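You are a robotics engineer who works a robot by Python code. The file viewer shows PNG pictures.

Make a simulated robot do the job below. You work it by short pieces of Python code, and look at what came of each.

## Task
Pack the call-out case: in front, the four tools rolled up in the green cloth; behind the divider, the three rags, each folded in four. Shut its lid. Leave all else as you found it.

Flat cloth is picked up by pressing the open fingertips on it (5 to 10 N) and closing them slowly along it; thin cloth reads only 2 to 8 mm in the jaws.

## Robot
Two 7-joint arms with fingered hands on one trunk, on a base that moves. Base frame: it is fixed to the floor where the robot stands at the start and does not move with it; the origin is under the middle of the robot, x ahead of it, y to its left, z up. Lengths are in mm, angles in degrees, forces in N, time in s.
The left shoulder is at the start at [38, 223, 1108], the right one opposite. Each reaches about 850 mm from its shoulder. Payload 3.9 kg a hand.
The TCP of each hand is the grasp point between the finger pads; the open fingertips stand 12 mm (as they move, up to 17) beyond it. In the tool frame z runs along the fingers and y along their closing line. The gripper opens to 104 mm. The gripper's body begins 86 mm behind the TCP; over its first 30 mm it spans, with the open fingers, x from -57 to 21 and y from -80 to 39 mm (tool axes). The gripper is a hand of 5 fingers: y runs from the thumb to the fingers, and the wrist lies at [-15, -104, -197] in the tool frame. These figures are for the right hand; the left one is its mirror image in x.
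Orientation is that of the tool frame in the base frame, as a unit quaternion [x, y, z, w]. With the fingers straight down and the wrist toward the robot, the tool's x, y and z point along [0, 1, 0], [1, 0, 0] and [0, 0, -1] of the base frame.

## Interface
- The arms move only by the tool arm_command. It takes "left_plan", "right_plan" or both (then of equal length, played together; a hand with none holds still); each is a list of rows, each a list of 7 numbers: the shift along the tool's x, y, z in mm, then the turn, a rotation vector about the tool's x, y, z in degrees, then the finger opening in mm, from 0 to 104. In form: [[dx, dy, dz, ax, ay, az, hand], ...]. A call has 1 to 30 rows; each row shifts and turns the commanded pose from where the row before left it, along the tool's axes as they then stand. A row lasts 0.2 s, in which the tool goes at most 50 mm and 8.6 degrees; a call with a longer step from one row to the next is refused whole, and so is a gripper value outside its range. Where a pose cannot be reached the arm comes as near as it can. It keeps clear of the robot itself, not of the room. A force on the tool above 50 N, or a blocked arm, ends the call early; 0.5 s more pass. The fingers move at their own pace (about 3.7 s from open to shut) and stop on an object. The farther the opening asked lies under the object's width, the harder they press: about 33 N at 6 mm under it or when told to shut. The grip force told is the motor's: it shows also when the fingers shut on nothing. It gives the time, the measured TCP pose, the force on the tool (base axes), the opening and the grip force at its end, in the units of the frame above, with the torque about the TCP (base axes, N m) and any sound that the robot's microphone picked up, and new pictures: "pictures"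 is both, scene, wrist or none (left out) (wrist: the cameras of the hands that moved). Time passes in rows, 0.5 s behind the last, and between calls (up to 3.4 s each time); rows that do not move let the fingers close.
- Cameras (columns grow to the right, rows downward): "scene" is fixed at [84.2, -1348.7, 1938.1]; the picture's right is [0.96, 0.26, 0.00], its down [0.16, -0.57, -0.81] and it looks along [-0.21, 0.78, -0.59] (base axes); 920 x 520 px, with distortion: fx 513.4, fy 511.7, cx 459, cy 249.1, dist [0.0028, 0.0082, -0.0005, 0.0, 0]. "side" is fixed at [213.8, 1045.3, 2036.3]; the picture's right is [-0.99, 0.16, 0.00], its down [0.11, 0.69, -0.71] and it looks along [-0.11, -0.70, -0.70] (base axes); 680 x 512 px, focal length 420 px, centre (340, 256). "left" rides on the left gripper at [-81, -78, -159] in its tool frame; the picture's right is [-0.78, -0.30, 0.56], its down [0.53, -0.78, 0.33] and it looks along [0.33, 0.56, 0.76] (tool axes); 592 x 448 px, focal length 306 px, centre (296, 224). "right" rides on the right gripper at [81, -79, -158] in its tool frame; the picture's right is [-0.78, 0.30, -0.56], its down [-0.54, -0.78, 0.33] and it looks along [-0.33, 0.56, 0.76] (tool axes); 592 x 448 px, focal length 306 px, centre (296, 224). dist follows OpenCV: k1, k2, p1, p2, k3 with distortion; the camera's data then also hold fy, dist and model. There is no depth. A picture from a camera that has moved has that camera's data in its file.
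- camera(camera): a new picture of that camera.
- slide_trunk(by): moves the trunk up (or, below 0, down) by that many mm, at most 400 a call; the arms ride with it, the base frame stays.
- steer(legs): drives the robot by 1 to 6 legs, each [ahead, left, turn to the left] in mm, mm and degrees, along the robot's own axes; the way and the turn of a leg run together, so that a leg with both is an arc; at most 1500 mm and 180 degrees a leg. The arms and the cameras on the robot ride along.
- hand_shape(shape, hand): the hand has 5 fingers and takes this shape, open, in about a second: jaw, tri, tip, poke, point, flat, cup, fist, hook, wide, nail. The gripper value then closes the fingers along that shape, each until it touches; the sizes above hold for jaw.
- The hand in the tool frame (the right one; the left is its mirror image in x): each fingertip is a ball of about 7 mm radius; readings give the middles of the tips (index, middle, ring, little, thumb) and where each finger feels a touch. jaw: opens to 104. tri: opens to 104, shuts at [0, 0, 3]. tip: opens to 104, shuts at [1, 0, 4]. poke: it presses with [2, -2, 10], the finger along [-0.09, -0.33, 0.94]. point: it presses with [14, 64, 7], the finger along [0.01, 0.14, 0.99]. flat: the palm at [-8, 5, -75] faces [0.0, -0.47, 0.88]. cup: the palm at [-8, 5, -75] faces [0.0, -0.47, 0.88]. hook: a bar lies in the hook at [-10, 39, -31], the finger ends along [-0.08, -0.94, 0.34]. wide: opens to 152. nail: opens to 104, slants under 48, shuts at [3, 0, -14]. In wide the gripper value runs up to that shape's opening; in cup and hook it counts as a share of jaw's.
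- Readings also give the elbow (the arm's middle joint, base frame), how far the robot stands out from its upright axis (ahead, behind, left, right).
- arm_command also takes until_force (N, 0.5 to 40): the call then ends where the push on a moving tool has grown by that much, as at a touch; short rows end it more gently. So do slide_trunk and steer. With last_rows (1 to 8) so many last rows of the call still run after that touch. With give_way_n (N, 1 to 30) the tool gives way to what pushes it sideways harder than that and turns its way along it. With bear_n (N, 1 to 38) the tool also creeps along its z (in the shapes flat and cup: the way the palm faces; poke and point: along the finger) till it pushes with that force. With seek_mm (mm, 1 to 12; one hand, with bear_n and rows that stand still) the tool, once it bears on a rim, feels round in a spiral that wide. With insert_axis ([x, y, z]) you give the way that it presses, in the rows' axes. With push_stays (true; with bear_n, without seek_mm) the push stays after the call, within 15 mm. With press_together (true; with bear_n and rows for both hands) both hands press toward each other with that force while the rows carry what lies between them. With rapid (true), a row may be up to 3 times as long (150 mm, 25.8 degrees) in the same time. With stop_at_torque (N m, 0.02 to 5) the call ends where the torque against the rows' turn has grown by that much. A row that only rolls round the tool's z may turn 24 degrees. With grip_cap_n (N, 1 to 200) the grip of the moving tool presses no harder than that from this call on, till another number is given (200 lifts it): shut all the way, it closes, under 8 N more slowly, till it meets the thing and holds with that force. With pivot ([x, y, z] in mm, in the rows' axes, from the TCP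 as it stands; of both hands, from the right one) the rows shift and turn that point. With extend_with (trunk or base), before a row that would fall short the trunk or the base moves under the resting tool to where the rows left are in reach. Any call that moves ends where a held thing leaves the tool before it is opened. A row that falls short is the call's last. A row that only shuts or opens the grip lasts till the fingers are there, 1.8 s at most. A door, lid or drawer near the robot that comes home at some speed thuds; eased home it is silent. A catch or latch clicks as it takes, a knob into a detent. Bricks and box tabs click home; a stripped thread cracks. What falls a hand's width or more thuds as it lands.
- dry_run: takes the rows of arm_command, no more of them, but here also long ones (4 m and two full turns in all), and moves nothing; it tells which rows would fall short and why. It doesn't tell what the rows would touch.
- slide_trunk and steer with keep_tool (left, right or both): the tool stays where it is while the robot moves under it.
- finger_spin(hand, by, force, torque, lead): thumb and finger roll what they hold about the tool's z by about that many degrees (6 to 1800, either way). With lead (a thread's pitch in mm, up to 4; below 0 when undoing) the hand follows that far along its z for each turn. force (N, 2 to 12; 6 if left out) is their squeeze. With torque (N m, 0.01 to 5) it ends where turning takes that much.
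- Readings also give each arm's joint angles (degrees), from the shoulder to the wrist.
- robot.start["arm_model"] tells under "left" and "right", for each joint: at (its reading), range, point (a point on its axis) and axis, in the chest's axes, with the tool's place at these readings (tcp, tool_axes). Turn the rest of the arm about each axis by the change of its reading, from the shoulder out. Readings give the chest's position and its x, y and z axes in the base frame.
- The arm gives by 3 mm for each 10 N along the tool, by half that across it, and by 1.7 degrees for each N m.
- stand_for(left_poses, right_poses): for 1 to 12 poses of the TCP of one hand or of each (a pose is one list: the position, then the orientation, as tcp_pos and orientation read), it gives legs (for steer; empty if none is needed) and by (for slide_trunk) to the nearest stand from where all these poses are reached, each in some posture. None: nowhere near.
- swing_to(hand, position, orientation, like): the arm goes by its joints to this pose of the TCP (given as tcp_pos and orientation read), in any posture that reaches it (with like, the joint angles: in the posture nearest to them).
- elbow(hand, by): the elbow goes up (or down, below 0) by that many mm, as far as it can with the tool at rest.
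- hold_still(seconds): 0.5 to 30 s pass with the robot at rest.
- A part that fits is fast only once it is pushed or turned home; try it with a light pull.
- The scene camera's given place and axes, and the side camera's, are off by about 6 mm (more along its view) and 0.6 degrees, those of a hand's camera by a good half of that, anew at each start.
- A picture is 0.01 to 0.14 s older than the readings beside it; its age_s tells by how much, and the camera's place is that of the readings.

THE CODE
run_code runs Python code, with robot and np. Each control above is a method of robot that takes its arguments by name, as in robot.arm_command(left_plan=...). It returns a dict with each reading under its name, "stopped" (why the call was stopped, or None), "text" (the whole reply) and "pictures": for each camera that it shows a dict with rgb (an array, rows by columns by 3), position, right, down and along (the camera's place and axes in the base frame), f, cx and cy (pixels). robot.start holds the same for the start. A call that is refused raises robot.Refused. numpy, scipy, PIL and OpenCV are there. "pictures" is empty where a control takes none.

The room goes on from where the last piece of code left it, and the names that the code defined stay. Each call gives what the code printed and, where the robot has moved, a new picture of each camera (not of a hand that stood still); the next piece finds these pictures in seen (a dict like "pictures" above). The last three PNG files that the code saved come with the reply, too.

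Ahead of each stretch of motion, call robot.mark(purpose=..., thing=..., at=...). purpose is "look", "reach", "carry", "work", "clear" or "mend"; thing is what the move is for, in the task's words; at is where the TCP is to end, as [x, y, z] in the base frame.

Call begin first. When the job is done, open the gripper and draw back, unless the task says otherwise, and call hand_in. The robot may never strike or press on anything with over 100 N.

Request:
begin()

```text
The code runs in /workdir/runs/start0.
clock: 0.0
left_tcp_pos: [403.0, 329.6, 1144.8]
left_orientation: [0.707, 0.708, -0.001, 0.0]
left_wrist_force: [0.0, 0.0, 0.0]
left_moment: [0.0, 0.0, 0.0]
left_gripper_width: 103.6
left_grip_force: 0.2
left_shape: jaw
left_fingertips: [[-5.9, 57.6, 2.9], [11.7, 59.7, 3.8], [27.9, 59.7, 0.1], [42.5, 56.4, -19.7], [0.1, -59.5, 2.4]]
left_joint angles: [4.2, 116.5, 32.6, 115.6, 105.2, -73.7, 39.1]
left_elbow: [59.0, 511.0, 1264.0]
right_tcp_pos: [514.4, -104.9, 1241.4]
right_orientation: [0.707, 0.707, -0.001, -0.001]
right_wrist_force: [0.0, 0.0, 0.0]
right_moment: [0.0, 0.0, 0.0]
right_gripper_width: 103.6
right_grip_force: 0.1
right_shape: jaw
right_fingertips: [[5.8, 57.7, 3.8], [-10.9, 58.7, 4.1], [-27.1, 58.8, -0.6], [-42.4, 56.5, -18.6], [0.4, -58.6, 2.2]]
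right_joint angles: [129.5, 26.0, -77.5, 80.3, -94.7, 100.5, -126.4]
right_elbow: [287.0, -349.0, 1281.0]
trunk travel left (down, up): [-227.0, 164.0]
robot x, y, heading: [-2.1, -0.6, -0.1]
stands out: [590.0, 400.0, 590.0, 420.0]
chest position: [-0.9, 1.2, 1111.6]
chest axes: [[0.9952, -0.0001, -0.0982], [0.0, 1.0, -0.0011], [0.0982, 0.0011, 0.9952]]
at 0 s; pictures: scene, right, left, side
```

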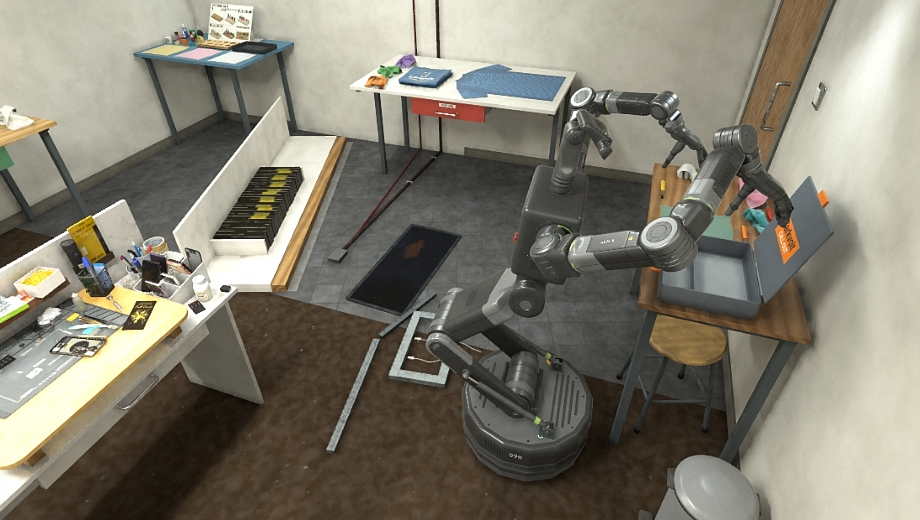

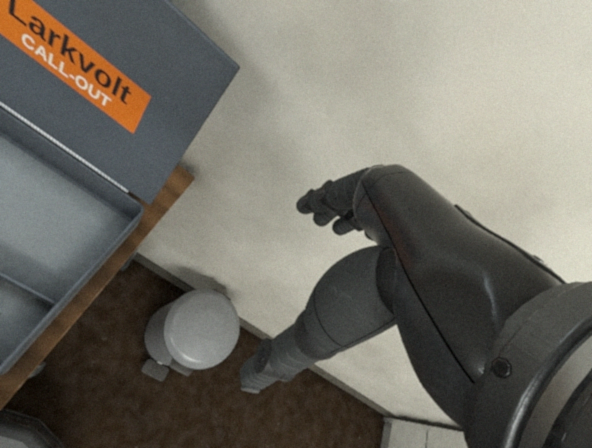

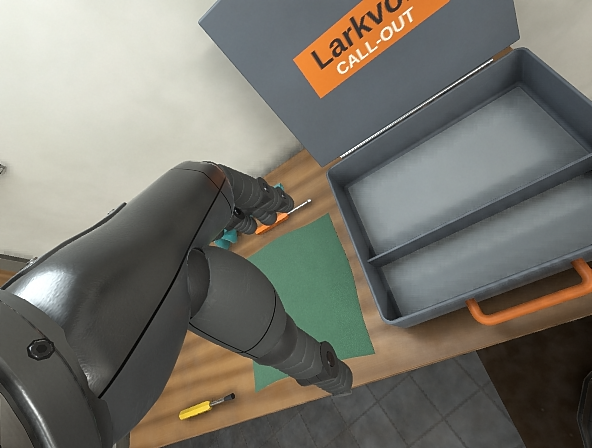

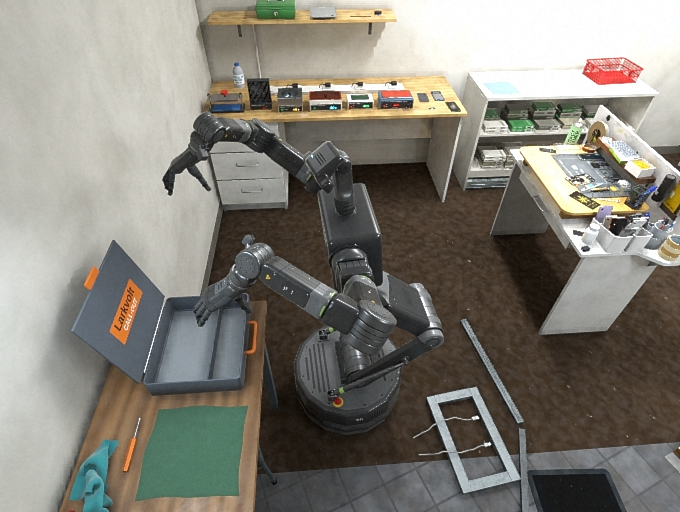

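```python
import numpy as np, cv2, json
from PIL import Image
S=robot.start
print(S.keys())
for k,p in S['pictures'].items():
    print(k,{a:(b if a!='rgb' else b.shape) for a,b in p.items()})
print(S['arm_model'])
def save(img,name,box=None,z=1):
    im=Image.fromarray(img)
    if box: im=im.crop(box)
    if z!=1: im=im.resize((int(im.width*z),int(im.height*z)),Image.LANCZOS)
    im.save(name)
save(S['pictures']['scene']['rgb'],'a.png',(620,120,860,360),4)
save(S['pictures']['side']['rgb'],'b.png',(40,230,300,512),4)
save(S['pictures']['left']['rgb'],'c.png',None,2)
```

```text
dict_keys(['stopped', 'text', 'clock', 'left_tcp_pos', 'left_orientation', 'left_wrist_force', 'left_moment', 'left_gripper_width', 'left_grip_force', 'left_shape', 'left_fingertips', 'left_joint angles', 'left_elbow', 'right_tcp_pos', 'right_orientation', 'right_wrist_force', 'right_moment', 'right_gripper_width', 'right_grip_force', 'right_shape', 'right_fingertips', 'right_joint angles', 'right_elbow', 'trunk travel left (down, up)', 'robot x, y, heading', 'stands out', 'chest position', 'chest axes', 'pictures', 'arm_model'])
scene {'position': array([   84.2, -1348.7,  1938.1]), 'right': array([0.9646, 0.2636, 0.    ]), 'down': array([ 0.1555, -0.5688, -0.8076]), 'along': array([-0.2129,  0.7791, -0.5897]), 'f': 513.4, 'cx': 459.0, 'cy': 249.1, 'fy': 511.7, 'dist': array([ 0.0028,  0.0082, -0.0005,  0.    ,  0.    ]), 'model': 'radial', 'age_s': 0.041, 'rgb': (520, 920, 3)}
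right {'position': array([ 435.1,  -24. , 1400.5]), 'right': array([ 0.2978, -0.7751,  0.5572]), 'down': array([-0.7766, -0.5362, -0.3308]), 'along': array([ 0.5551, -0.3342, -0.7617]), 'f': 306.2, 'cx': 296.0, 'cy': 224.0, 'age_s': 0.013, 'rgb': (448, 592, 3)}
left {'position': array([ 325.6,  249.2, 1303.8]), 'right': array([-0.2949, -0.778 , -0.5547]), 'down': array([-0.7788,  0.5321, -0.3322]), 'along': array([ 0.5536,  0.3341, -0.7628]), 'f': 306.2, 'cx': 296.0, 'cy': 224.0, 'age_s': 0.025, 'rgb': (448, 592, 3)}
side {'position': array([ 213.8, 1045.3, 2036.3]), 'right': array([-0.9877,  0.1565,  0.    ]), 'down': array([ 0.11  ,  0.6944, -0.7111]), 'along': array([-0.1113, -0.7023, -0.7031]), 'f': 419.7, 'cx': 340.0, 'cy': 256.0, 'age_s': 0.041, 'rgb': (512, 680, 3)}
{'left': {'at': [4.24, 116.48, 32.56, 115.59, 105.24, -73.67, 39.06], 'range': [[-66.0, 170.0], [-23.0, 147.0], [-147.0, 147.0], [2.0, 144.0], [-164.0, 164.0], [-115.0, 115.0], [-172.0, 172.0]], 'point': [[39.0, 152.3, 0.7], [39.0, 221.8, 0.8], [35.7, 309.7, 44.6], [44.2, 510.1, 157.7], [122.1, 465.8, 199.2], [274.3, 341.7, 260.3], [311.5, 341.8, 219.9]], 'axis': [[0.0001, -1.0, -0.0011], [0.9972, 0.0, 0.0747], [0.0334, -0.8946, -0.4457], [0.593, 0.3767, -0.7116], [-0.74, 0.6033, -0.2974], [-0.462, -0.7773, -0.4271], [-0.6772, -0.0018, 0.7358]], 'slides': [False, False, False, False, False, False, False], 'tcp': [397.6, 327.0, 74.3], 'tool_axes': [[-0.0021, 1.0, 0.0004], [0.9952, 0.0021, 0.098], [0.098, 0.0006, -0.9952]]}, 'right': {'at': [129.49, 26.01, -77.5, 80.3, -94.65, 100.46, -126.44], 'range': [[-66.0, 170.0], [-23.0, 147.0], [-147.0, 147.0], [2.0, 144.0], [-164.0, 164.0], [-115.0, 115.0], [-172.0, 172.0]], 'point': [[39.1, -154.8, 0.4], [39.1, -224.3, 0.3], [107.2, -267.4, 56.5], [270.0, -350.6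, 196.4], [312.7, -285.7, 257.5], [375.7, -123.2, 366.5], [412.9, -123.1, 326.1]], 'axis': [[0.0001, -1.0, -0.0011], [0.6365, 0.0009, -0.7712], [0.6932, -0.4391, 0.5716], [-0.6946, -0.1953, 0.6924], [0.3064, 0.7905, 0.5304], [-0.5924, 0.5945, -0.5438], [0.6771, 0.0016, -0.7359]], 'slides': [False, False, False, False, False, False, False], 'tcp': [498.9, -107.8, 180.5], 'tool_axes': [[-0.0007, 1.0, 0.0016], [0.9952, 0.0005, 0.0979], [0.0979, 0.0017, -0.9952]]}}
at 0 s; pictures: a.png, b.png, c.png
```

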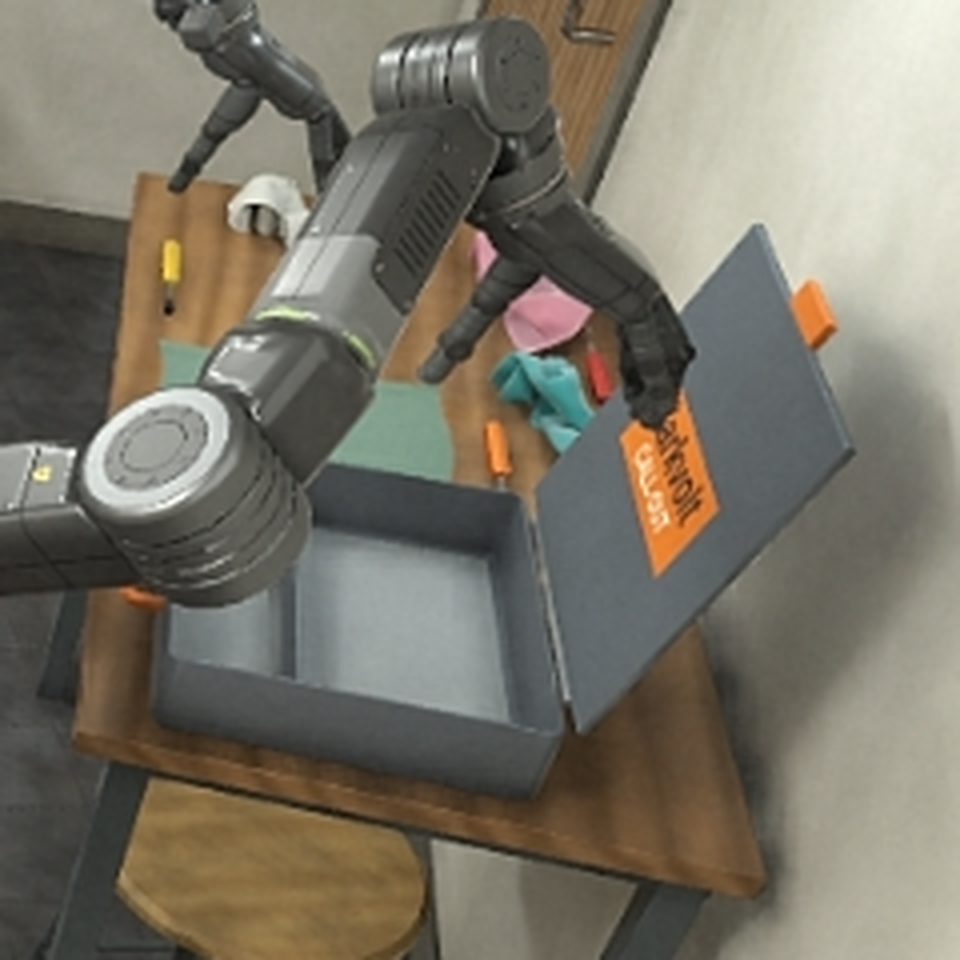

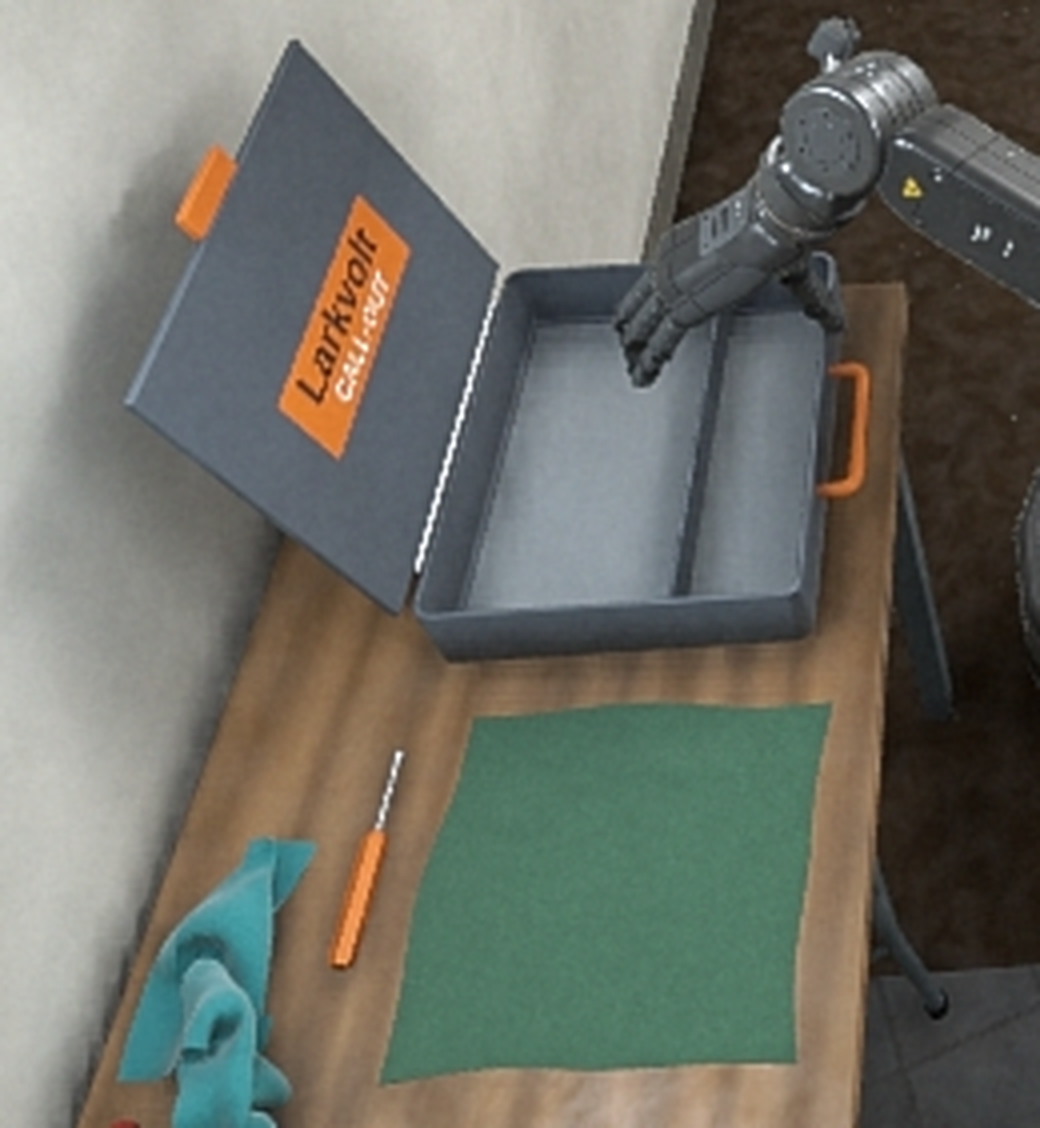

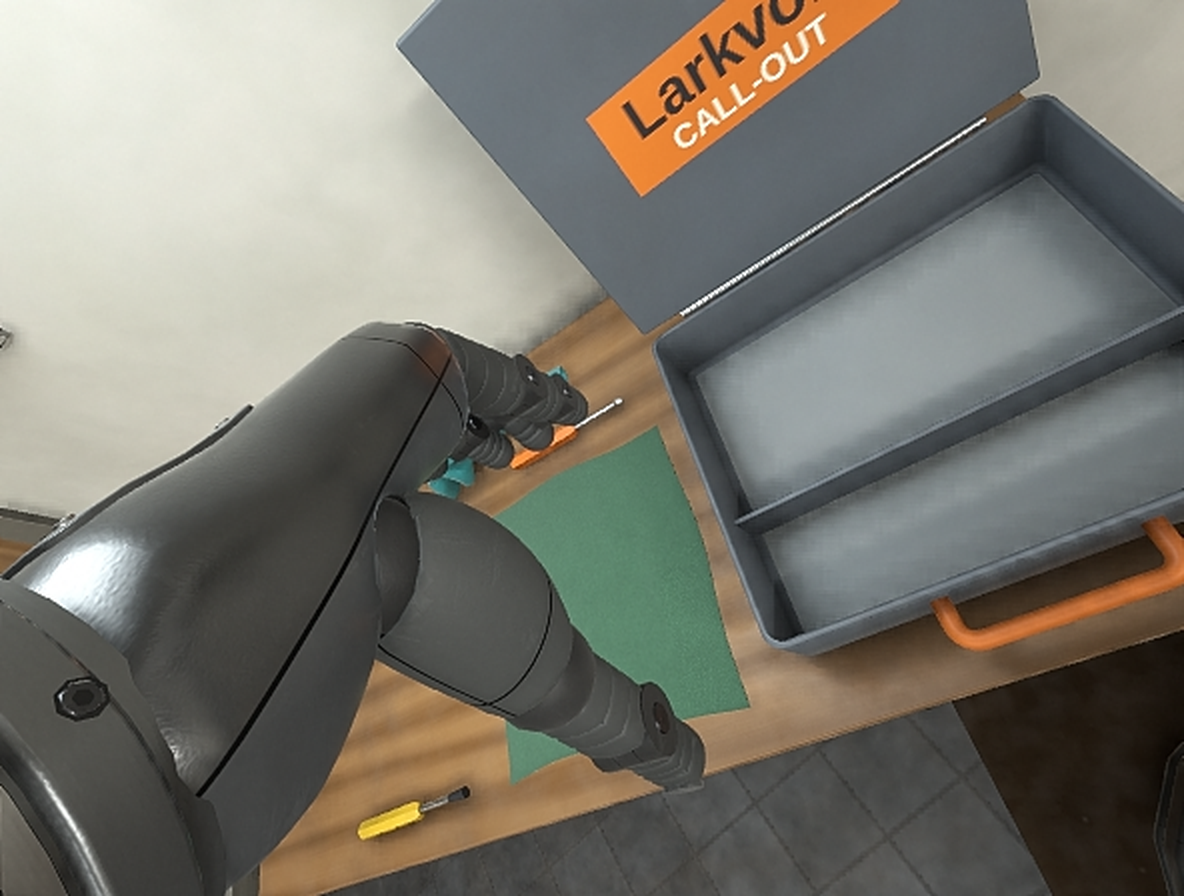

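```python
from scipy.spatial.transform import Rotation as Rot
np.set_printoptions(precision=1,suppress=True,linewidth=160)
def ray(c,u,v):
    x=(u-c['cx'])/c['f']; y=(v-c['cy'])/c.get('fy',c['f'])
    if 'dist' in c:
        K=np.array([[c['f'],0,c['cx']],[0,c.get('fy',c['f']),c['cy']],[0,0,1]])
        x,y=cv2.undistortPoints(np.array([[[u,v]]],float),K,np.array(c['dist'],float))[0,0]
    d=np.array(c['along'])+x*np.array(c['right'])+y*np.array(c['down'])
    return np.array(c['position'],float),d/np.linalg.norm(d)
def proj(c,P):
    P=np.atleast_2d(np.array(P,float))-c['position']
    z=P@c['along']; x=P@c['right']/z; y=P@c['down']/z
    if 'dist' in c:
        k1,k2,p1,p2,k3=c['dist']; r2=x*x+y*y; s=1+k1*r2+k2*r2**2+k3*r2**3
        x,y=x*s+2*p1*x*y+p2*(r2+2*x*x), y*s+p1*(r2+2*y*y)+2*p2*x*y
    return np.stack([c['cx']+c['f']*x,c['cy']+c.get('fy',c['f'])*y],1)
def onz(c,u,v,z):
    o,d=ray(c,u,v); return o+d*(z-o[2])/d[2]
def tri(*obs):
    A=np.zeros((3,3));b=np.zeros(3);rs=[]
    for c,u,v in obs:
        o,d=ray(c,u,v);M=np.eye(3)-np.outer(d,d);A+=M;b+=M@o;rs.append((o,M))
    P=np.linalg.solve(A,b)
    return P,[round(float(np.linalg.norm(M@(P-o))),1) for o,M in rs]
P0=S['pictures'];sc,sd,lc,rc=P0['scene'],P0['side'],P0['left'],P0['right']
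A=lambda u,v:(sc,620+u/4-.5,120+v/4-.5)
B=lambda u,v:(sd,40+u/4-.5,230+v/4-.5)
C=lambda u,v:(lc,u/2-.5,v/2-.5)
print('cloth near-right',tri(B(832,703),C(750,707)))
print('cloth far-right',tri(B(473,717),C(659,425)))
print('cloth near-left',tri(B(797,1061),C(511,783),A(161,340)))
print('cloth far-left',tri(B(381,1084),A(441,385)))
print('orange tip',tri(B(401,751),C(621,401)))
print('orange butt',tri(B(341,967),C(514,464),A(493,422)))
print('lid top left',tri(B(126,404),C(398,46),A(760,224)))
print('lid top right',tri(B(295,39),A(856,452),(rc,239,68)))
print('lid bot left',tri(B(398,615),C(645,334)))
print('label',tri(B(279,406),C(586,119)),tri(B(338,459),C(642,196),A(620,437)))
print('table near right',tri(B(905,284),A(75,733)))
print('table far right',tri((rc,193,176),A(766,878)))
print('divider top left',tri(B(682,596),C(738,521)))
print('hinge l',tri(B(416,573),C(682,314)),'hinge r',tri(B(500,272),C(986,119),A(567,698)))
print('yellow butt',tri(A(171,240),C(360,832)),'yellow tip',tri(A(168,314),C(468,792)))
```

```text
cloth near-right (array([398.1, 418.1, 812.1]), [2.0, 2.0])
cloth far-right (array([665.8, 388.2, 811.2]), [3.5, 3.5])
cloth near-left (array([417.8, 663.8, 813.8]), [5.3, 4.4, 8.5])
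cloth far-left (array([682.2, 639.3, 821.3]), [5.1, 5.1])
orange tip (array([711.5, 411.7, 819.8]), [3.5, 3.5])
orange butt (array([718.1, 561.1, 827.2]), [6.9, 5.8, 7.2])
lid top left (array([ 772.3,  338.7, 1167.6]), [7.2, 5.1, 4.4])
lid top right (array([ 745.1,    3.1, 1167. ]), [6.5, 0.5, 6.3])
lid bot left (array([703.1, 341.2, 890.5]), [3.6, 3.6])
label (array([ 739.9,  270.7, 1062.6]), [4.0, 4.0]) (array([716.7, 273.7, 999.3]), [7.2, 2.6, 5.2])
table near right (array([325.6,  11.3, 808.5]), [6.7, 6.7])
table far right (array([817.9, -17. , 804.9]), [0.1, 0.1])
divider top left (array([503.9, 346.7, 876.4]), [1.3, 1.3])
hinge l (array([698.2, 304.4, 887. ]), [2.7, 2.7]) hinge r (array([664.1,  42. , 904.7]), [14.8, 13.7, 5.3])
yellow butt (array([423.5, 814.8, 857.4]), [7.0, 7.0]) yellow tip (array([420.5, 698. , 829.5]), [5.8, 5.8])
at 0 s; pictures: none, as the robot has not moved
```

```python
def top(c,z,xr=(280,920),yr=(-60,1400),s=1.0,grid=100,name=None):
    # picture: up = +x, left = +y
    ys=np.arange(yr[1],yr[0],-1/s); xs=np.arange(xr[1],xr[0],-1/s)
    Y,X=np.meshgrid(ys,xs)
    P=np.stack([X.ravel(),Y.ravel(),np.full(X.size,z)],1)
    uv=proj(c,P).astype(np.float32)
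    dep=(P-c['position'])@c['along']; uv[dep<=1]=-10
    im=cv2.remap(np.ascontiguousarray(c['rgb']),uv[:,0].reshape(X.shape),uv[:,1].reshape(X.shape),cv2.INTER_CUBIC)
    if grid:
        ov=im.copy()
        for x in np.arange(np.ceil(xr[0]/grid)*grid,xr[1],grid):
            r=int(round((xr[1]-x)*s)); cv2.line(ov,(0,r),(im.shape[1],r),(255,255,0),1); cv2.putText(im,str(int(x)),(2,r-2),0,.45,(255,255,255),1);cv2.putText(ov,str(int(x)),(2,r-2),0,.45,(255,255,255),1)
        for y in np.arange(np.ceil(yr[0]/grid)*grid,yr[1],grid):
            q=int(round((yr[1]-y)*s)); cv2.line(ov,(q,0),(q,im.shape[0]),(255,255,0),1); cv2.putText(im,str(int(y)),(q+2,12),0,.45,(255,255,255),1);cv2.putText(ov,str(int(y)),(q+2,12),0,.45,(255,255,255),1)
        im=cv2.addWeighted(im,.7,ov,.3,0)
    if name: Image.fromarray(im).save(name)
    return im
top(sc,810,name='a.png');top(sd,810,name='b.png');save(sc['rgb'],'c.png',(640,140,800,260),7)
```

```text
at 0 s; pictures: a.png, b.png, c.png
```

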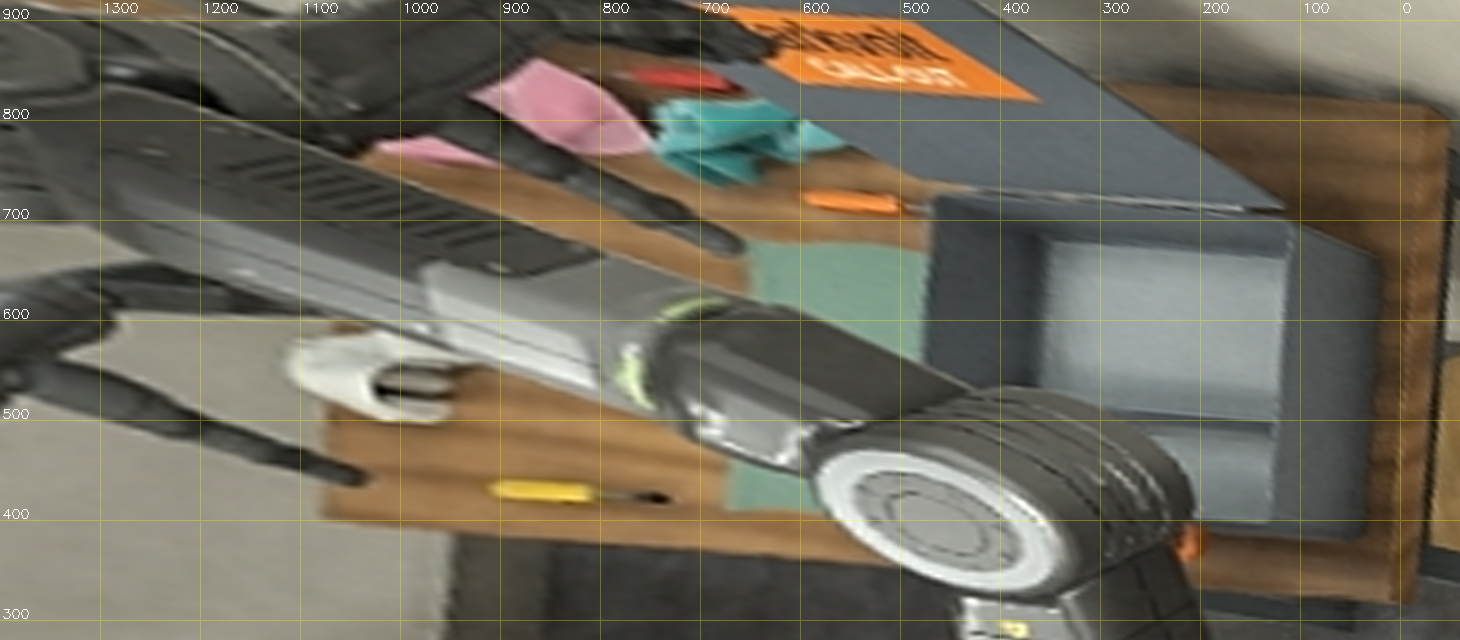

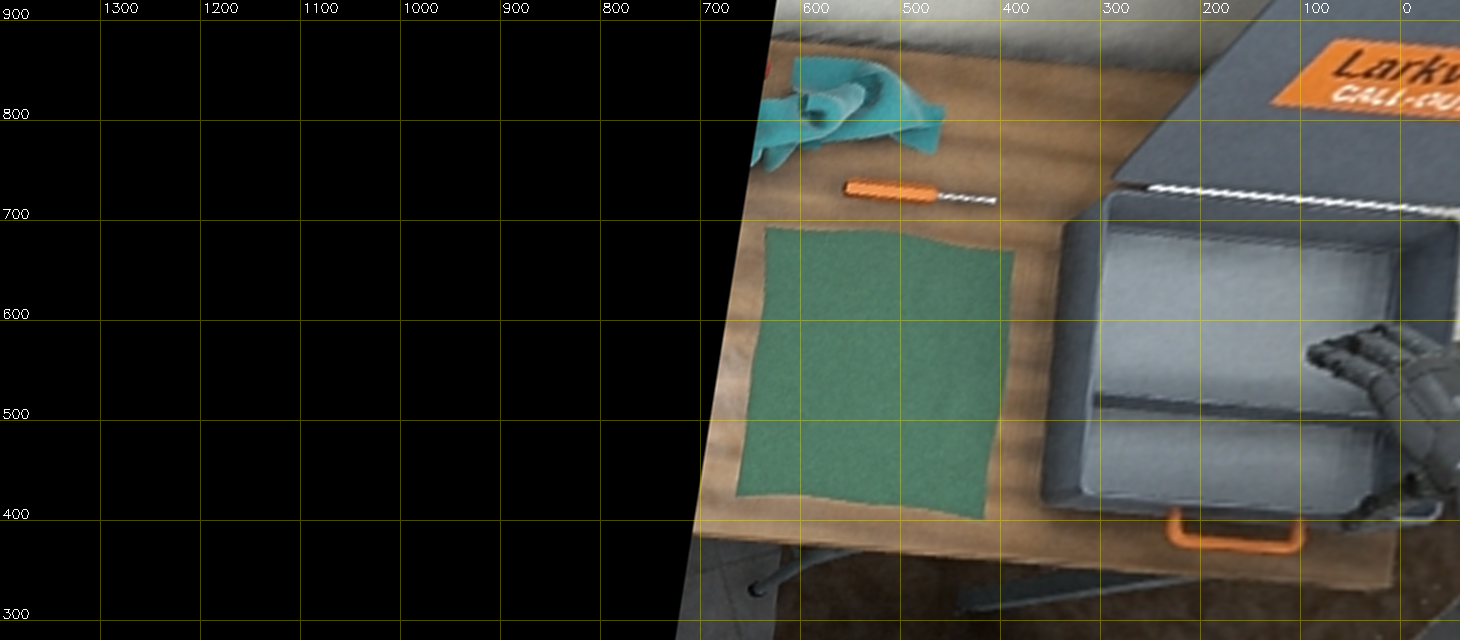

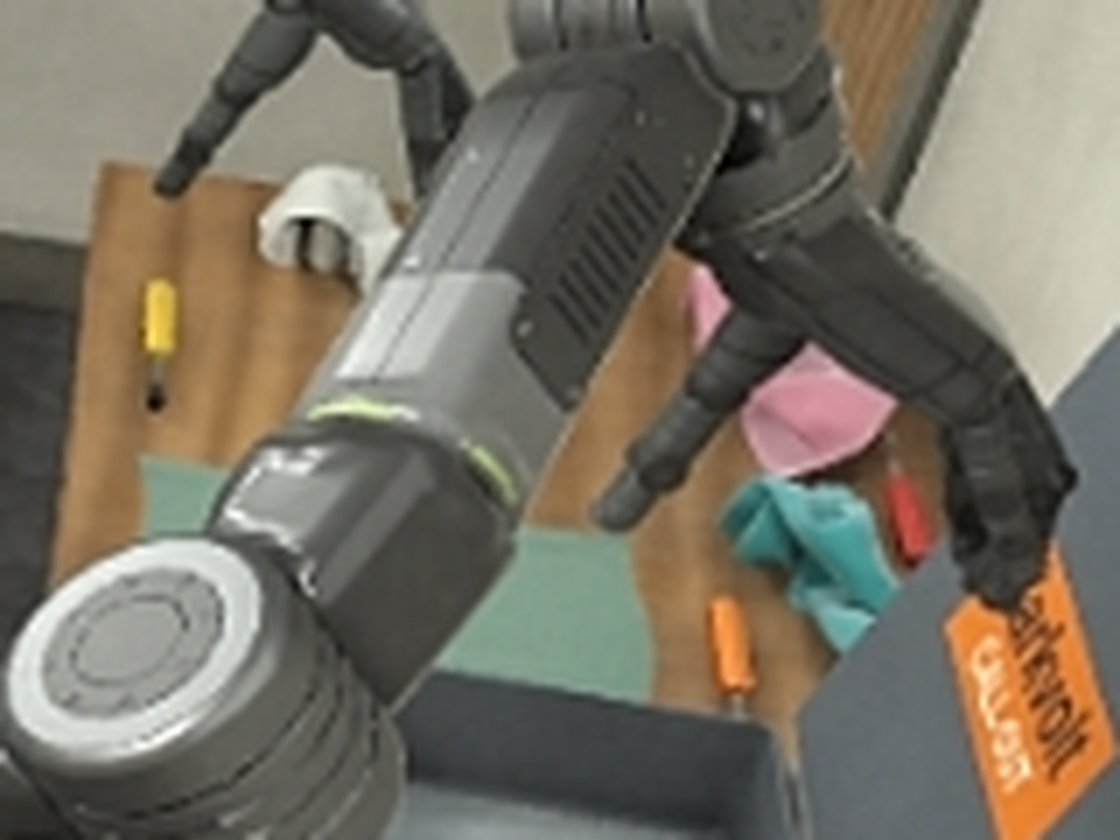

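```python
top(sc,0,xr=(-900,1000),yr=(-500,1500),s=.5,grid=200,name='a.png');top(sd,0,xr=(-900,1000),yr=(-500,1500),s=.5,grid=200,name='b.png')
save(sc['rgb'],'c.png',(400,200,820,500),3)
print(S['text'])
```

```text
clock: 0.0
left_tcp_pos: [403.0, 329.6, 1144.8]
left_orientation: [0.707, 0.708, -0.001, 0.0]
left_wrist_force: [0.0, 0.0, 0.0]
left_moment: [0.0, 0.0, 0.0]
left_gripper_width: 103.6
left_grip_force: 0.2
left_shape: jaw
left_fingertips: [[-5.9, 57.6, 2.9], [11.7, 59.7, 3.8], [27.9, 59.7, 0.1], [42.5, 56.4, -19.7], [0.1, -59.5, 2.4]]
left_joint angles: [4.2, 116.5, 32.6, 115.6, 105.2, -73.7, 39.1]
left_elbow: [59.0, 511.0, 1264.0]
right_tcp_pos: [514.4, -104.9, 1241.4]
right_orientation: [0.707, 0.707, -0.001, -0.001]
right_wrist_force: [0.0, 0.0, 0.0]
right_moment: [0.0, 0.0, 0.0]
right_gripper_width: 103.6
right_grip_force: 0.1
right_shape: jaw
right_fingertips: [[5.8, 57.7, 3.8], [-10.9, 58.7, 4.1], [-27.1, 58.8, -0.6], [-42.4, 56.5, -18.6], [0.4, -58.6, 2.2]]
right_joint angles: [129.5, 26.0, -77.5, 80.3, -94.7, 100.5, -126.4]
right_elbow: [287.0, -349.0, 1281.0]
trunk travel left (down, up): [-227.0, 164.0]
robot x, y, heading: [-2.1, -0.6, -0.1]
stands out: [590.0, 400.0, 590.0, 420.0]
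chest position: [-0.9, 1.2, 1111.6]
chest axes: [[0.9952, -0.0001, -0.0982], [0.0, 1.0, -0.0011], [0.0982, 0.0011, 0.9952]]
at 0 s; pictures: a.png, b.png, c.png
```

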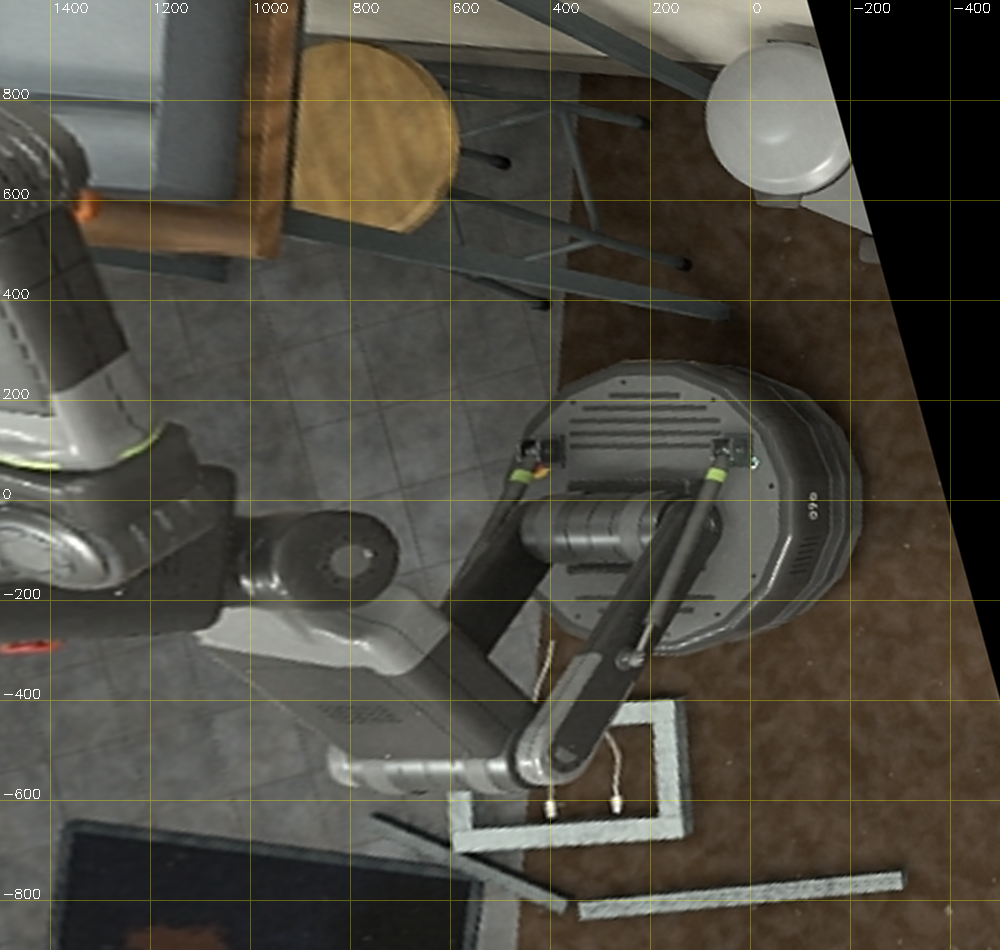

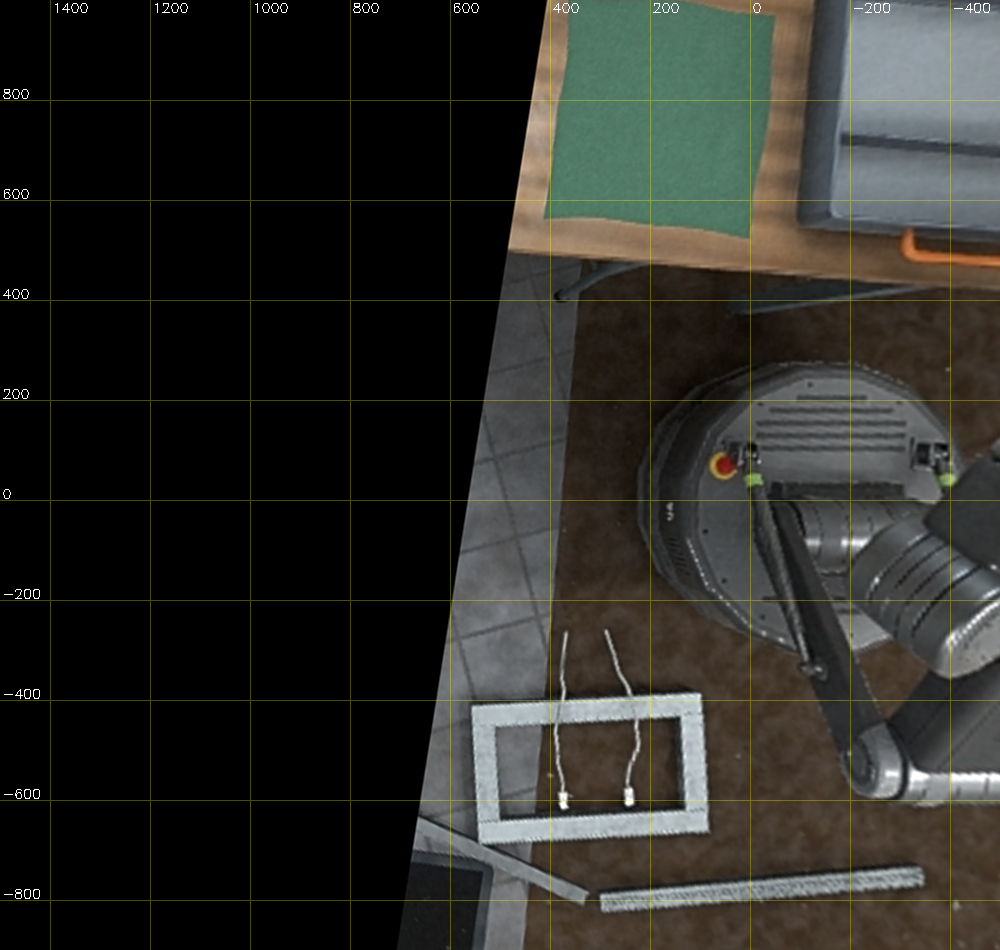

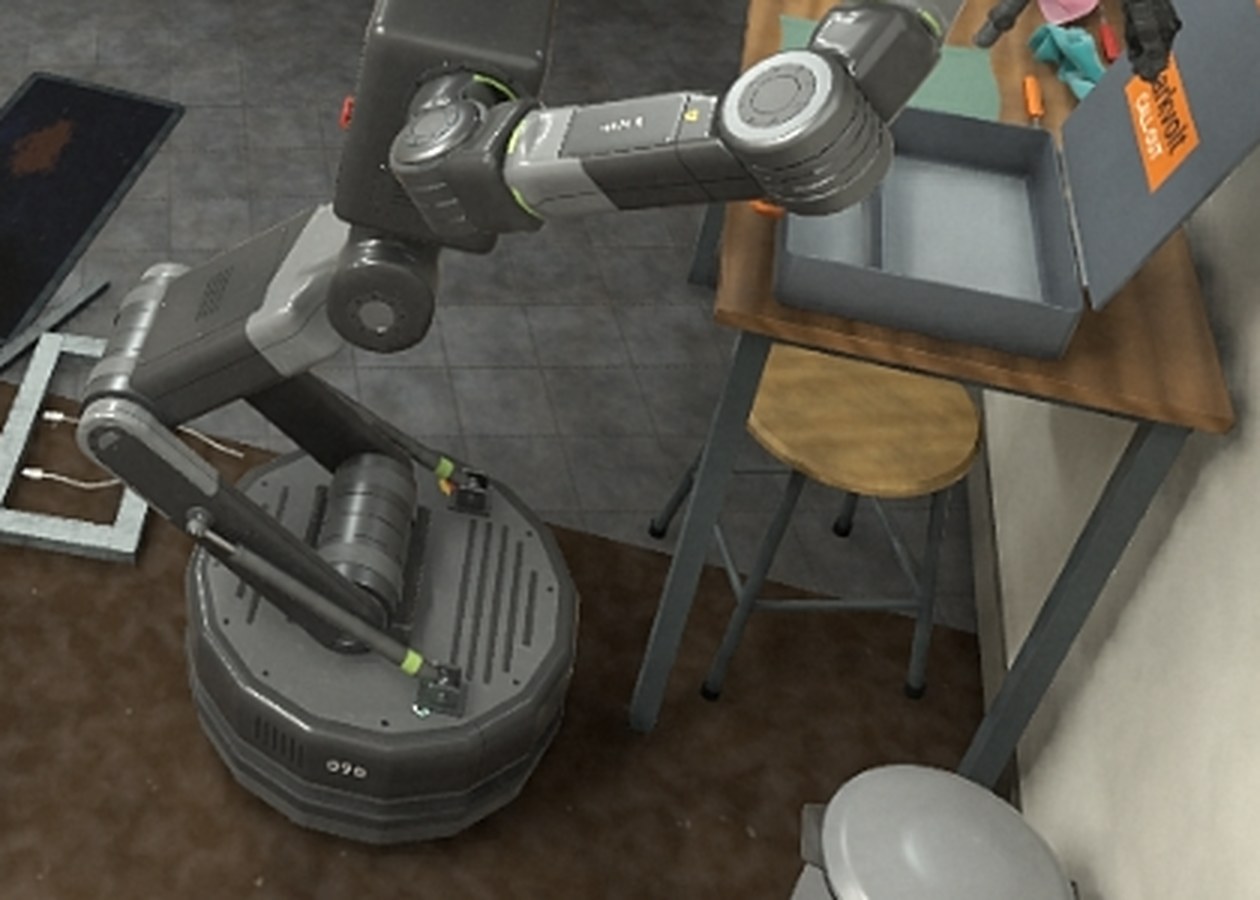

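```python
from scipy.optimize import least_squares
AM=S['arm_model']
def fk(h,q,full=False):
    m=AM[h];R=np.eye(3);t=np.zeros(3);pts=[]
    for i in range(7):
        p=np.array(m['point'][i]);a=np.array(m['axis'][i]);a=a/np.linalg.norm(a)
        pts.append(R@p+t)
        Ri=Rot.from_rotvec(a*np.radians(q[i]-m['at'][i])).as_matrix()
        t=R@(p-Ri@p)+t;R=R@Ri
    P=R@np.array(m['tcp'])+t;T=R@np.array(m['tool_axes']).T
    return (P,T,pts) if full else (P,T)
Cp=np.array(S['chest position']);Ca=np.array(S['chest axes']).T
for h in ('left','right'):
    P,T=fk(h,S[h+'_joint angles']);print(Cp+Ca@P,np.round(Ca@T,2).tolist())
R0=np.array([[0,1,0],[1,0,0],[0,0,-1]],float)
def ori(yaw=0,pitch=0,roll=0):
    # yaw about base z (left +); pitch>0 tips the fingers forward (toward tool y); roll about tool y
    return Rot.from_euler('z',yaw,degrees=True).as_matrix()@R0@Rot.from_euler('x',-pitch,degrees=True).as_matrix()@Rot.from_euler('y',roll,degrees=True).as_matrix()
def quat(R): return Rot.from_matrix(R).as_quat().tolist()
print(ori(0,30)[:,2])
def ik(h,P,R,q0,Cp=Cp,Ca=Ca,w=0.002):
    Pc=Ca.T@(np.array(P,float)-Cp);Rc=Ca.T@R
    rg=np.array(AM[h]['range']);q0=np.clip(np.array(q0,float),rg[:,0]+3.1,rg[:,1]-3.1)
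    def f(q):
        p,T=fk(h,q);return np.r_[p-Pc,Rot.from_matrix(T@Rc.T).as_rotvec()*200,w*(q-q0)]
    r=least_squares(f,q0,bounds=(rg[:,0]+3,rg[:,1]-3),max_nfev=60)
    return r.x,float(np.linalg.norm(r.fun[:6]))
for x in (250,300,350,450,550,650,700,750,800):
    print(x,[ (y,round(ik('left',[x,y,815],ori(),S['left_joint angles'])[1])) for y in (-200,-100,0,100,200,300,400,500)])
def pose(p,R): return list(map(float,p))+quat(R)
print(robot.stand_for(left_poses=[pose([845,720,820],ori(-4)),pose([425,810,820],ori(-4)),pose([460,540,820],ori(-4))],right_poses=[pose([715,510,820],ori(-4)),pose([460,500,820],ori(-4))])['text'])
```

```text
[ 402.1  328.2 1146.1] [[-0.0, 1.0, -0.0], [1.0, 0.0, 0.0], [0.0, -0.0, -1.0]]
[ 513.4 -106.6 1242.5] [[0.0, 1.0, 0.0], [1.0, -0.0, 0.0], [0.0, 0.0, -1.0]]
[ 0.5  0.  -0.9]
250 [(-200, 251), (-100, 179), (0, 120), (100, 85), (200, 87), (300, 59), (400, 6), (500, 0)]
300 [(-200, 245), (-100, 169), (0, 102), (100, 53), (200, 53), (300, 33), (400, 0), (500, 0)]
350 [(-200, 243), (-100, 166), (0, 95), (100, 31), (200, 17), (300, 2), (400, 0), (500, 0)]
450 [(-200, 249), (-100, 171), (0, 99), (100, 32), (200, 0), (300, 0), (400, 0), (500, 0)]
550 [(-200, 268), (-100, 192), (0, 121), (100, 56), (200, 0), (300, 0), (400, 0), (500, 0)]
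650 [(-200, 301), (-100, 228), (0, 160), (100, 100), (200, 50), (300, 15), (400, 3), (500, 0)]
700 [(-200, 322), (-100, 251), (0, 186), (100, 128), (200, 82), (300, 51), (400, 40), (500, 4)]
750 [(-200, 345), (-100, 276), (0, 214), (100, 160), (200, 117), (300, 88), (400, 79), (500, 89)]
800 [(-200, 371), (-100, 304), (0, 245), (100, 193), (200, 153), (300, 128), (400, 119), (500, 128)]
legs: [[150.0, 750.0, 0.0], [0.0, 0.0, -15.0]]
by: 100.0
at 0 s; pictures: scene, side
```

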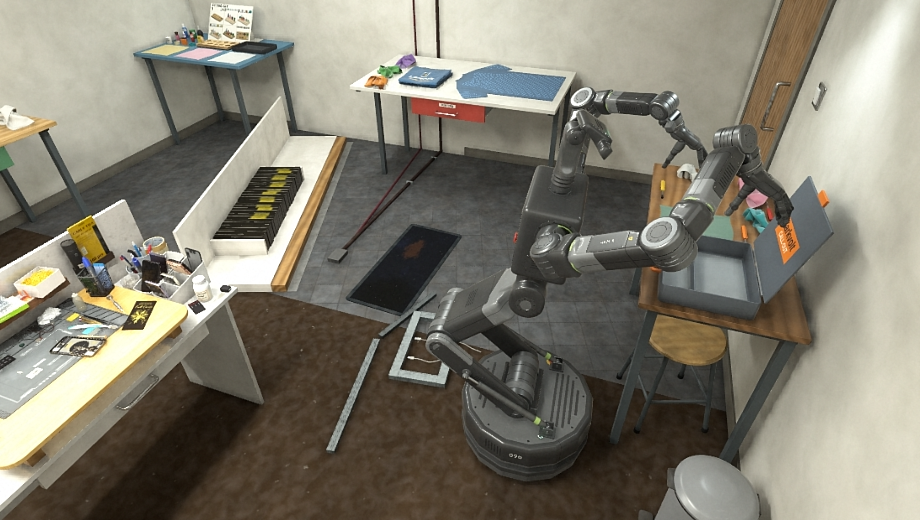

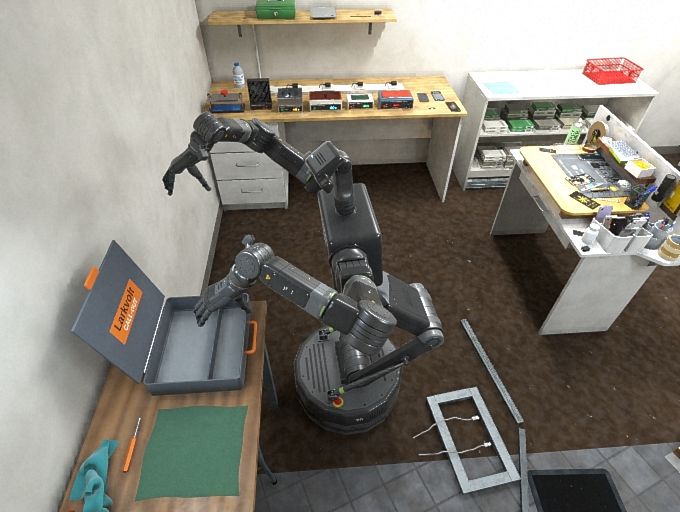

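```python
import time
def mkfk(h):
    m=AM[h];P=np.array(m['point']);Ax=np.array(m['axis']);Ax=Ax/np.linalg.norm(Ax,axis=1)[:,None]
    K=[np.array([[0,-a[2],a[1]],[a[2],0,-a[0]],[-a[1],a[0],0]]) for a in Ax];K2=[k@k for k in K]
    at=np.array(m['at']);tcp=np.array(m['tcp']);TA=np.array(m['tool_axes']).T;I=np.eye(3)
    def f(q):
        R=I;t=np.zeros(3);pts=np.zeros((7,3));axs=np.zeros((7,3));d=np.radians(q-at)
        for i in range(7):
            pts[i]=R@P[i]+t;axs[i]=R@Ax[i]
            Ri=I+np.sin(d[i])*K[i]+(1-np.cos(d[i]))*K2[i]
            t=R@(P[i]-Ri@P[i])+t;R=R@Ri
        return R@tcp+t,R@TA,pts,axs
    return f
FK={h:mkfk(h) for h in AM}
RG=np.array(AM['left']['range'])
def ik(h,P,R,q0,Cp=Cp,Ca=Ca,it=60,mg=3):
    Pc=Ca.T@(np.array(P,float)-Cp);Rc=Ca.T@R;q=np.clip(np.array(q0,float),RG[:,0]+mg,RG[:,1]-mg)
    for k in range(it):
        p,T,pts,axs=FK[h](q);E=Rc@T.T
        w=np.array([E[2,1]-E[1,2],E[0,2]-E[2,0],E[1,0]-E[0,1]])/2;s=np.linalg.norm(w);an=np.arctan2(s,(np.trace(E)-1)/2)
        e=np.r_[Pc-p,200*w*(an/s if s>1e-9 else 1)];n=np.linalg.norm(e)
        if n<.3:break
        J=np.vstack([np.cross(axs,p-pts).T,200*axs.T]);e=e*min(1,100/n)
        for _ in range(2):
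            dq=J.T@np.linalg.solve(J@J.T+(100+10*n)*np.eye(6),e)
            bad=((q<=RG[:,0]+mg+1e-6)&(dq<0))|((q>=RG[:,1]-mg-1e-6)&(dq>0))
            if not bad.any():break
            J=J*(~bad)
        q=np.clip(q+np.degrees(dq),RG[:,0]+mg,RG[:,1]-mg)
    return q,float(n)
rng=np.random.default_rng(0)
def ikall(h,P,R,n=8,**k):
    out=[]
    for i in range(n):
        q,e=ik(h,P,R,RG[:,0]+(RG[:,1]-RG[:,0])*rng.uniform(.15,.85,7),**k)
        if e<2: out.append(q)
    return out
t=time.time()
for yaw,pitch in ((0,0),(-30,0),(-60,0),(-90,0),(0,30),(-30,30)):
    print('yaw',yaw,'pitch',pitch)
    for x in (750,700,650,550,450,350,300,250):
        print(x,' '.join('%4s'%('#' if ikall('left',[x,y,815],ori(yaw,pitch),5) else '.') for y in (500,400,300,200,100,0,-100,-200)))
print(time.time()-t)
```

```text
yaw 0 pitch 0
750    .    .    #    #    #    .    .    .
700    .    #    #    #    #    #    .    .
650    #    #    #    #    #    #    #    .
550    #    #    #    #    #    #    #    #
450    #    #    #    #    #    #    #    #
350    #    #    .    .    #    #    #    .
300    #    #    .    .    .    #    #    #
250    #    .    .    .    .    #    #    .
yaw -30 pitch 0
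750    .    .    .    .    .    .    .    .
700    .    .    #    #    #    #    .    .
650    .    #    #    #    #    #    #    .
550    #    #    #    #    #    #    #    #
450    #    #    #    #    #    #    #    #
350    #    #    #    #    #    #    #    #
300    #    #    #    .    .    #    #    #
250    #    #    .    .    .    .    #    #
yaw -60 pitch 0
750    .    .    .    .    .    .    .    .
700    .    .    .    .    #    .    .    .
650    .    .    #    #    #    #    #    .
550    #    #    #    #    #    #    #    #
450    #    #    #    #    #    #    #    #
350    #    #    #    #    #    #    #    #
300    #    #    #    #    .    #    #    #
250    #    #    #    .    .    .    #    #
yaw -90 pitch 0
750    .    .    .    .    .    .    .    .
700    .    .    .    .    .    .    .    .
650    .    .    .    .    .    .    .    .
550    .    #    #    #    #    #    #    #
450    #    #    #    #    #    #    #    #
350    #    #    #    #    #    #    #    #
300    #    #    #    #    #    #    #    #
250    #    #    #    #    #    #    #    #
yaw 0 pitch 30
750    #    #    #    #    #    #    .    .
700    #    #    #    #    #    #    #    .
650    #    #    #    #    #    #    #    .
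550    #    #    #    #    #    #    #    #
450    #    #    #    #    #    #    #    #
350    #    #    .    .    .    #    #    #
300    #    #    .    .    .    #    #    #
250    #    #    .    .    .    #    .    #
yaw -30 pitch 30
750    .    .    #    #    #    #    #    .
700    .    #    #    #    #    #    #    #
650    #    #    #    #    #    #    #    #
550    #    #    #    #    #    #    #    #
450    #    #    #    #    #    #    #    #
350    #    #    #    #    .    #    #    #
300    #    #    #    .    .    .    #    #
250    #    #    #    .    .    .    #    #
9.31131625175476
at 0 s; pictures: none, as the robot has not moved
```

```python
robot.mark(purpose='reach',thing='the four tools',at=[490,900,1145])
r=robot.steer(legs=[[85,600,-4]])
print(r['text'])
pl=robot.camera(camera='left')['pictures']['left'];pr=robot.camera(camera='right')['pictures']['right']
top(pl,810,xr=(330,930),yr=(400,1200),s=1.5,name='a.png');top(pr,810,xr=(330,930),yr=(400,1200),s=1.5,name='b.png')
top(r['pictures']['scene'],810,xr=(330,930),yr=(400,1200),s=1.5,name='c.png')
```

```text
clock: 3.5
left_tcp_pos: [537.9, 888.5, 1143.8]
left_orientation: [0.734, 0.679, -0.002, 0.001]
left_wrist_force: [0.4, 0.4, 0.0]
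left_moment: [-0.04, 0.06, -0.02]
left_gripper_width: 103.6
left_grip_force: 0.1
left_shape: jaw
left_fingertips: [[-5.9, 57.6, 2.9], [11.7, 59.7, 3.8], [27.9, 59.7, 0.1], [42.5, 56.4, -19.7], [0.1, -59.5, 2.4]]
left_joint angles: [4.0, 116.8, 32.7, 115.6, 105.4, -73.5, 39.3]
left_elbow: [209.0, 1095.0, 1265.0]
right_tcp_pos: [614.1, 446.4, 1241.3]
right_orientation: [0.734, 0.679, -0.002, 0.0]
right_wrist_force: [0.1, 0.3, -0.2]
right_moment: [-0.02, -0.01, 0.01]
right_gripper_width: 103.6
right_grip_force: 0.2
right_shape: jaw
right_fingertips: [[5.8, 57.7, 3.8], [-10.9, 58.7, 4.1], [-27.1, 58.8, -0.6], [-42.4, 56.5, -18.6], [0.4, -58.6, 2.2]]
right_joint angles: [129.5, 26.3, -77.5, 80.4, -94.6, 100.5, -126.6]
right_elbow: [367.0, 217.9, 1280.0]
trunk travel left (down, up): [-227.0, 164.0]
robot x, y, heading: [108.1, 588.3, -4.7]
stands out: [590.0, 400.0, 600.0, 420.0]
chest position: [109.1, 595.2, 1111.6]
chest axes: [[0.9919, -0.0796, -0.0988], [0.0796, 0.9968, -0.004], [0.0988, -0.0039, 0.9951]]
at 4 s; pictures: scene, right, left, side, a.png, b.png, c.png
```

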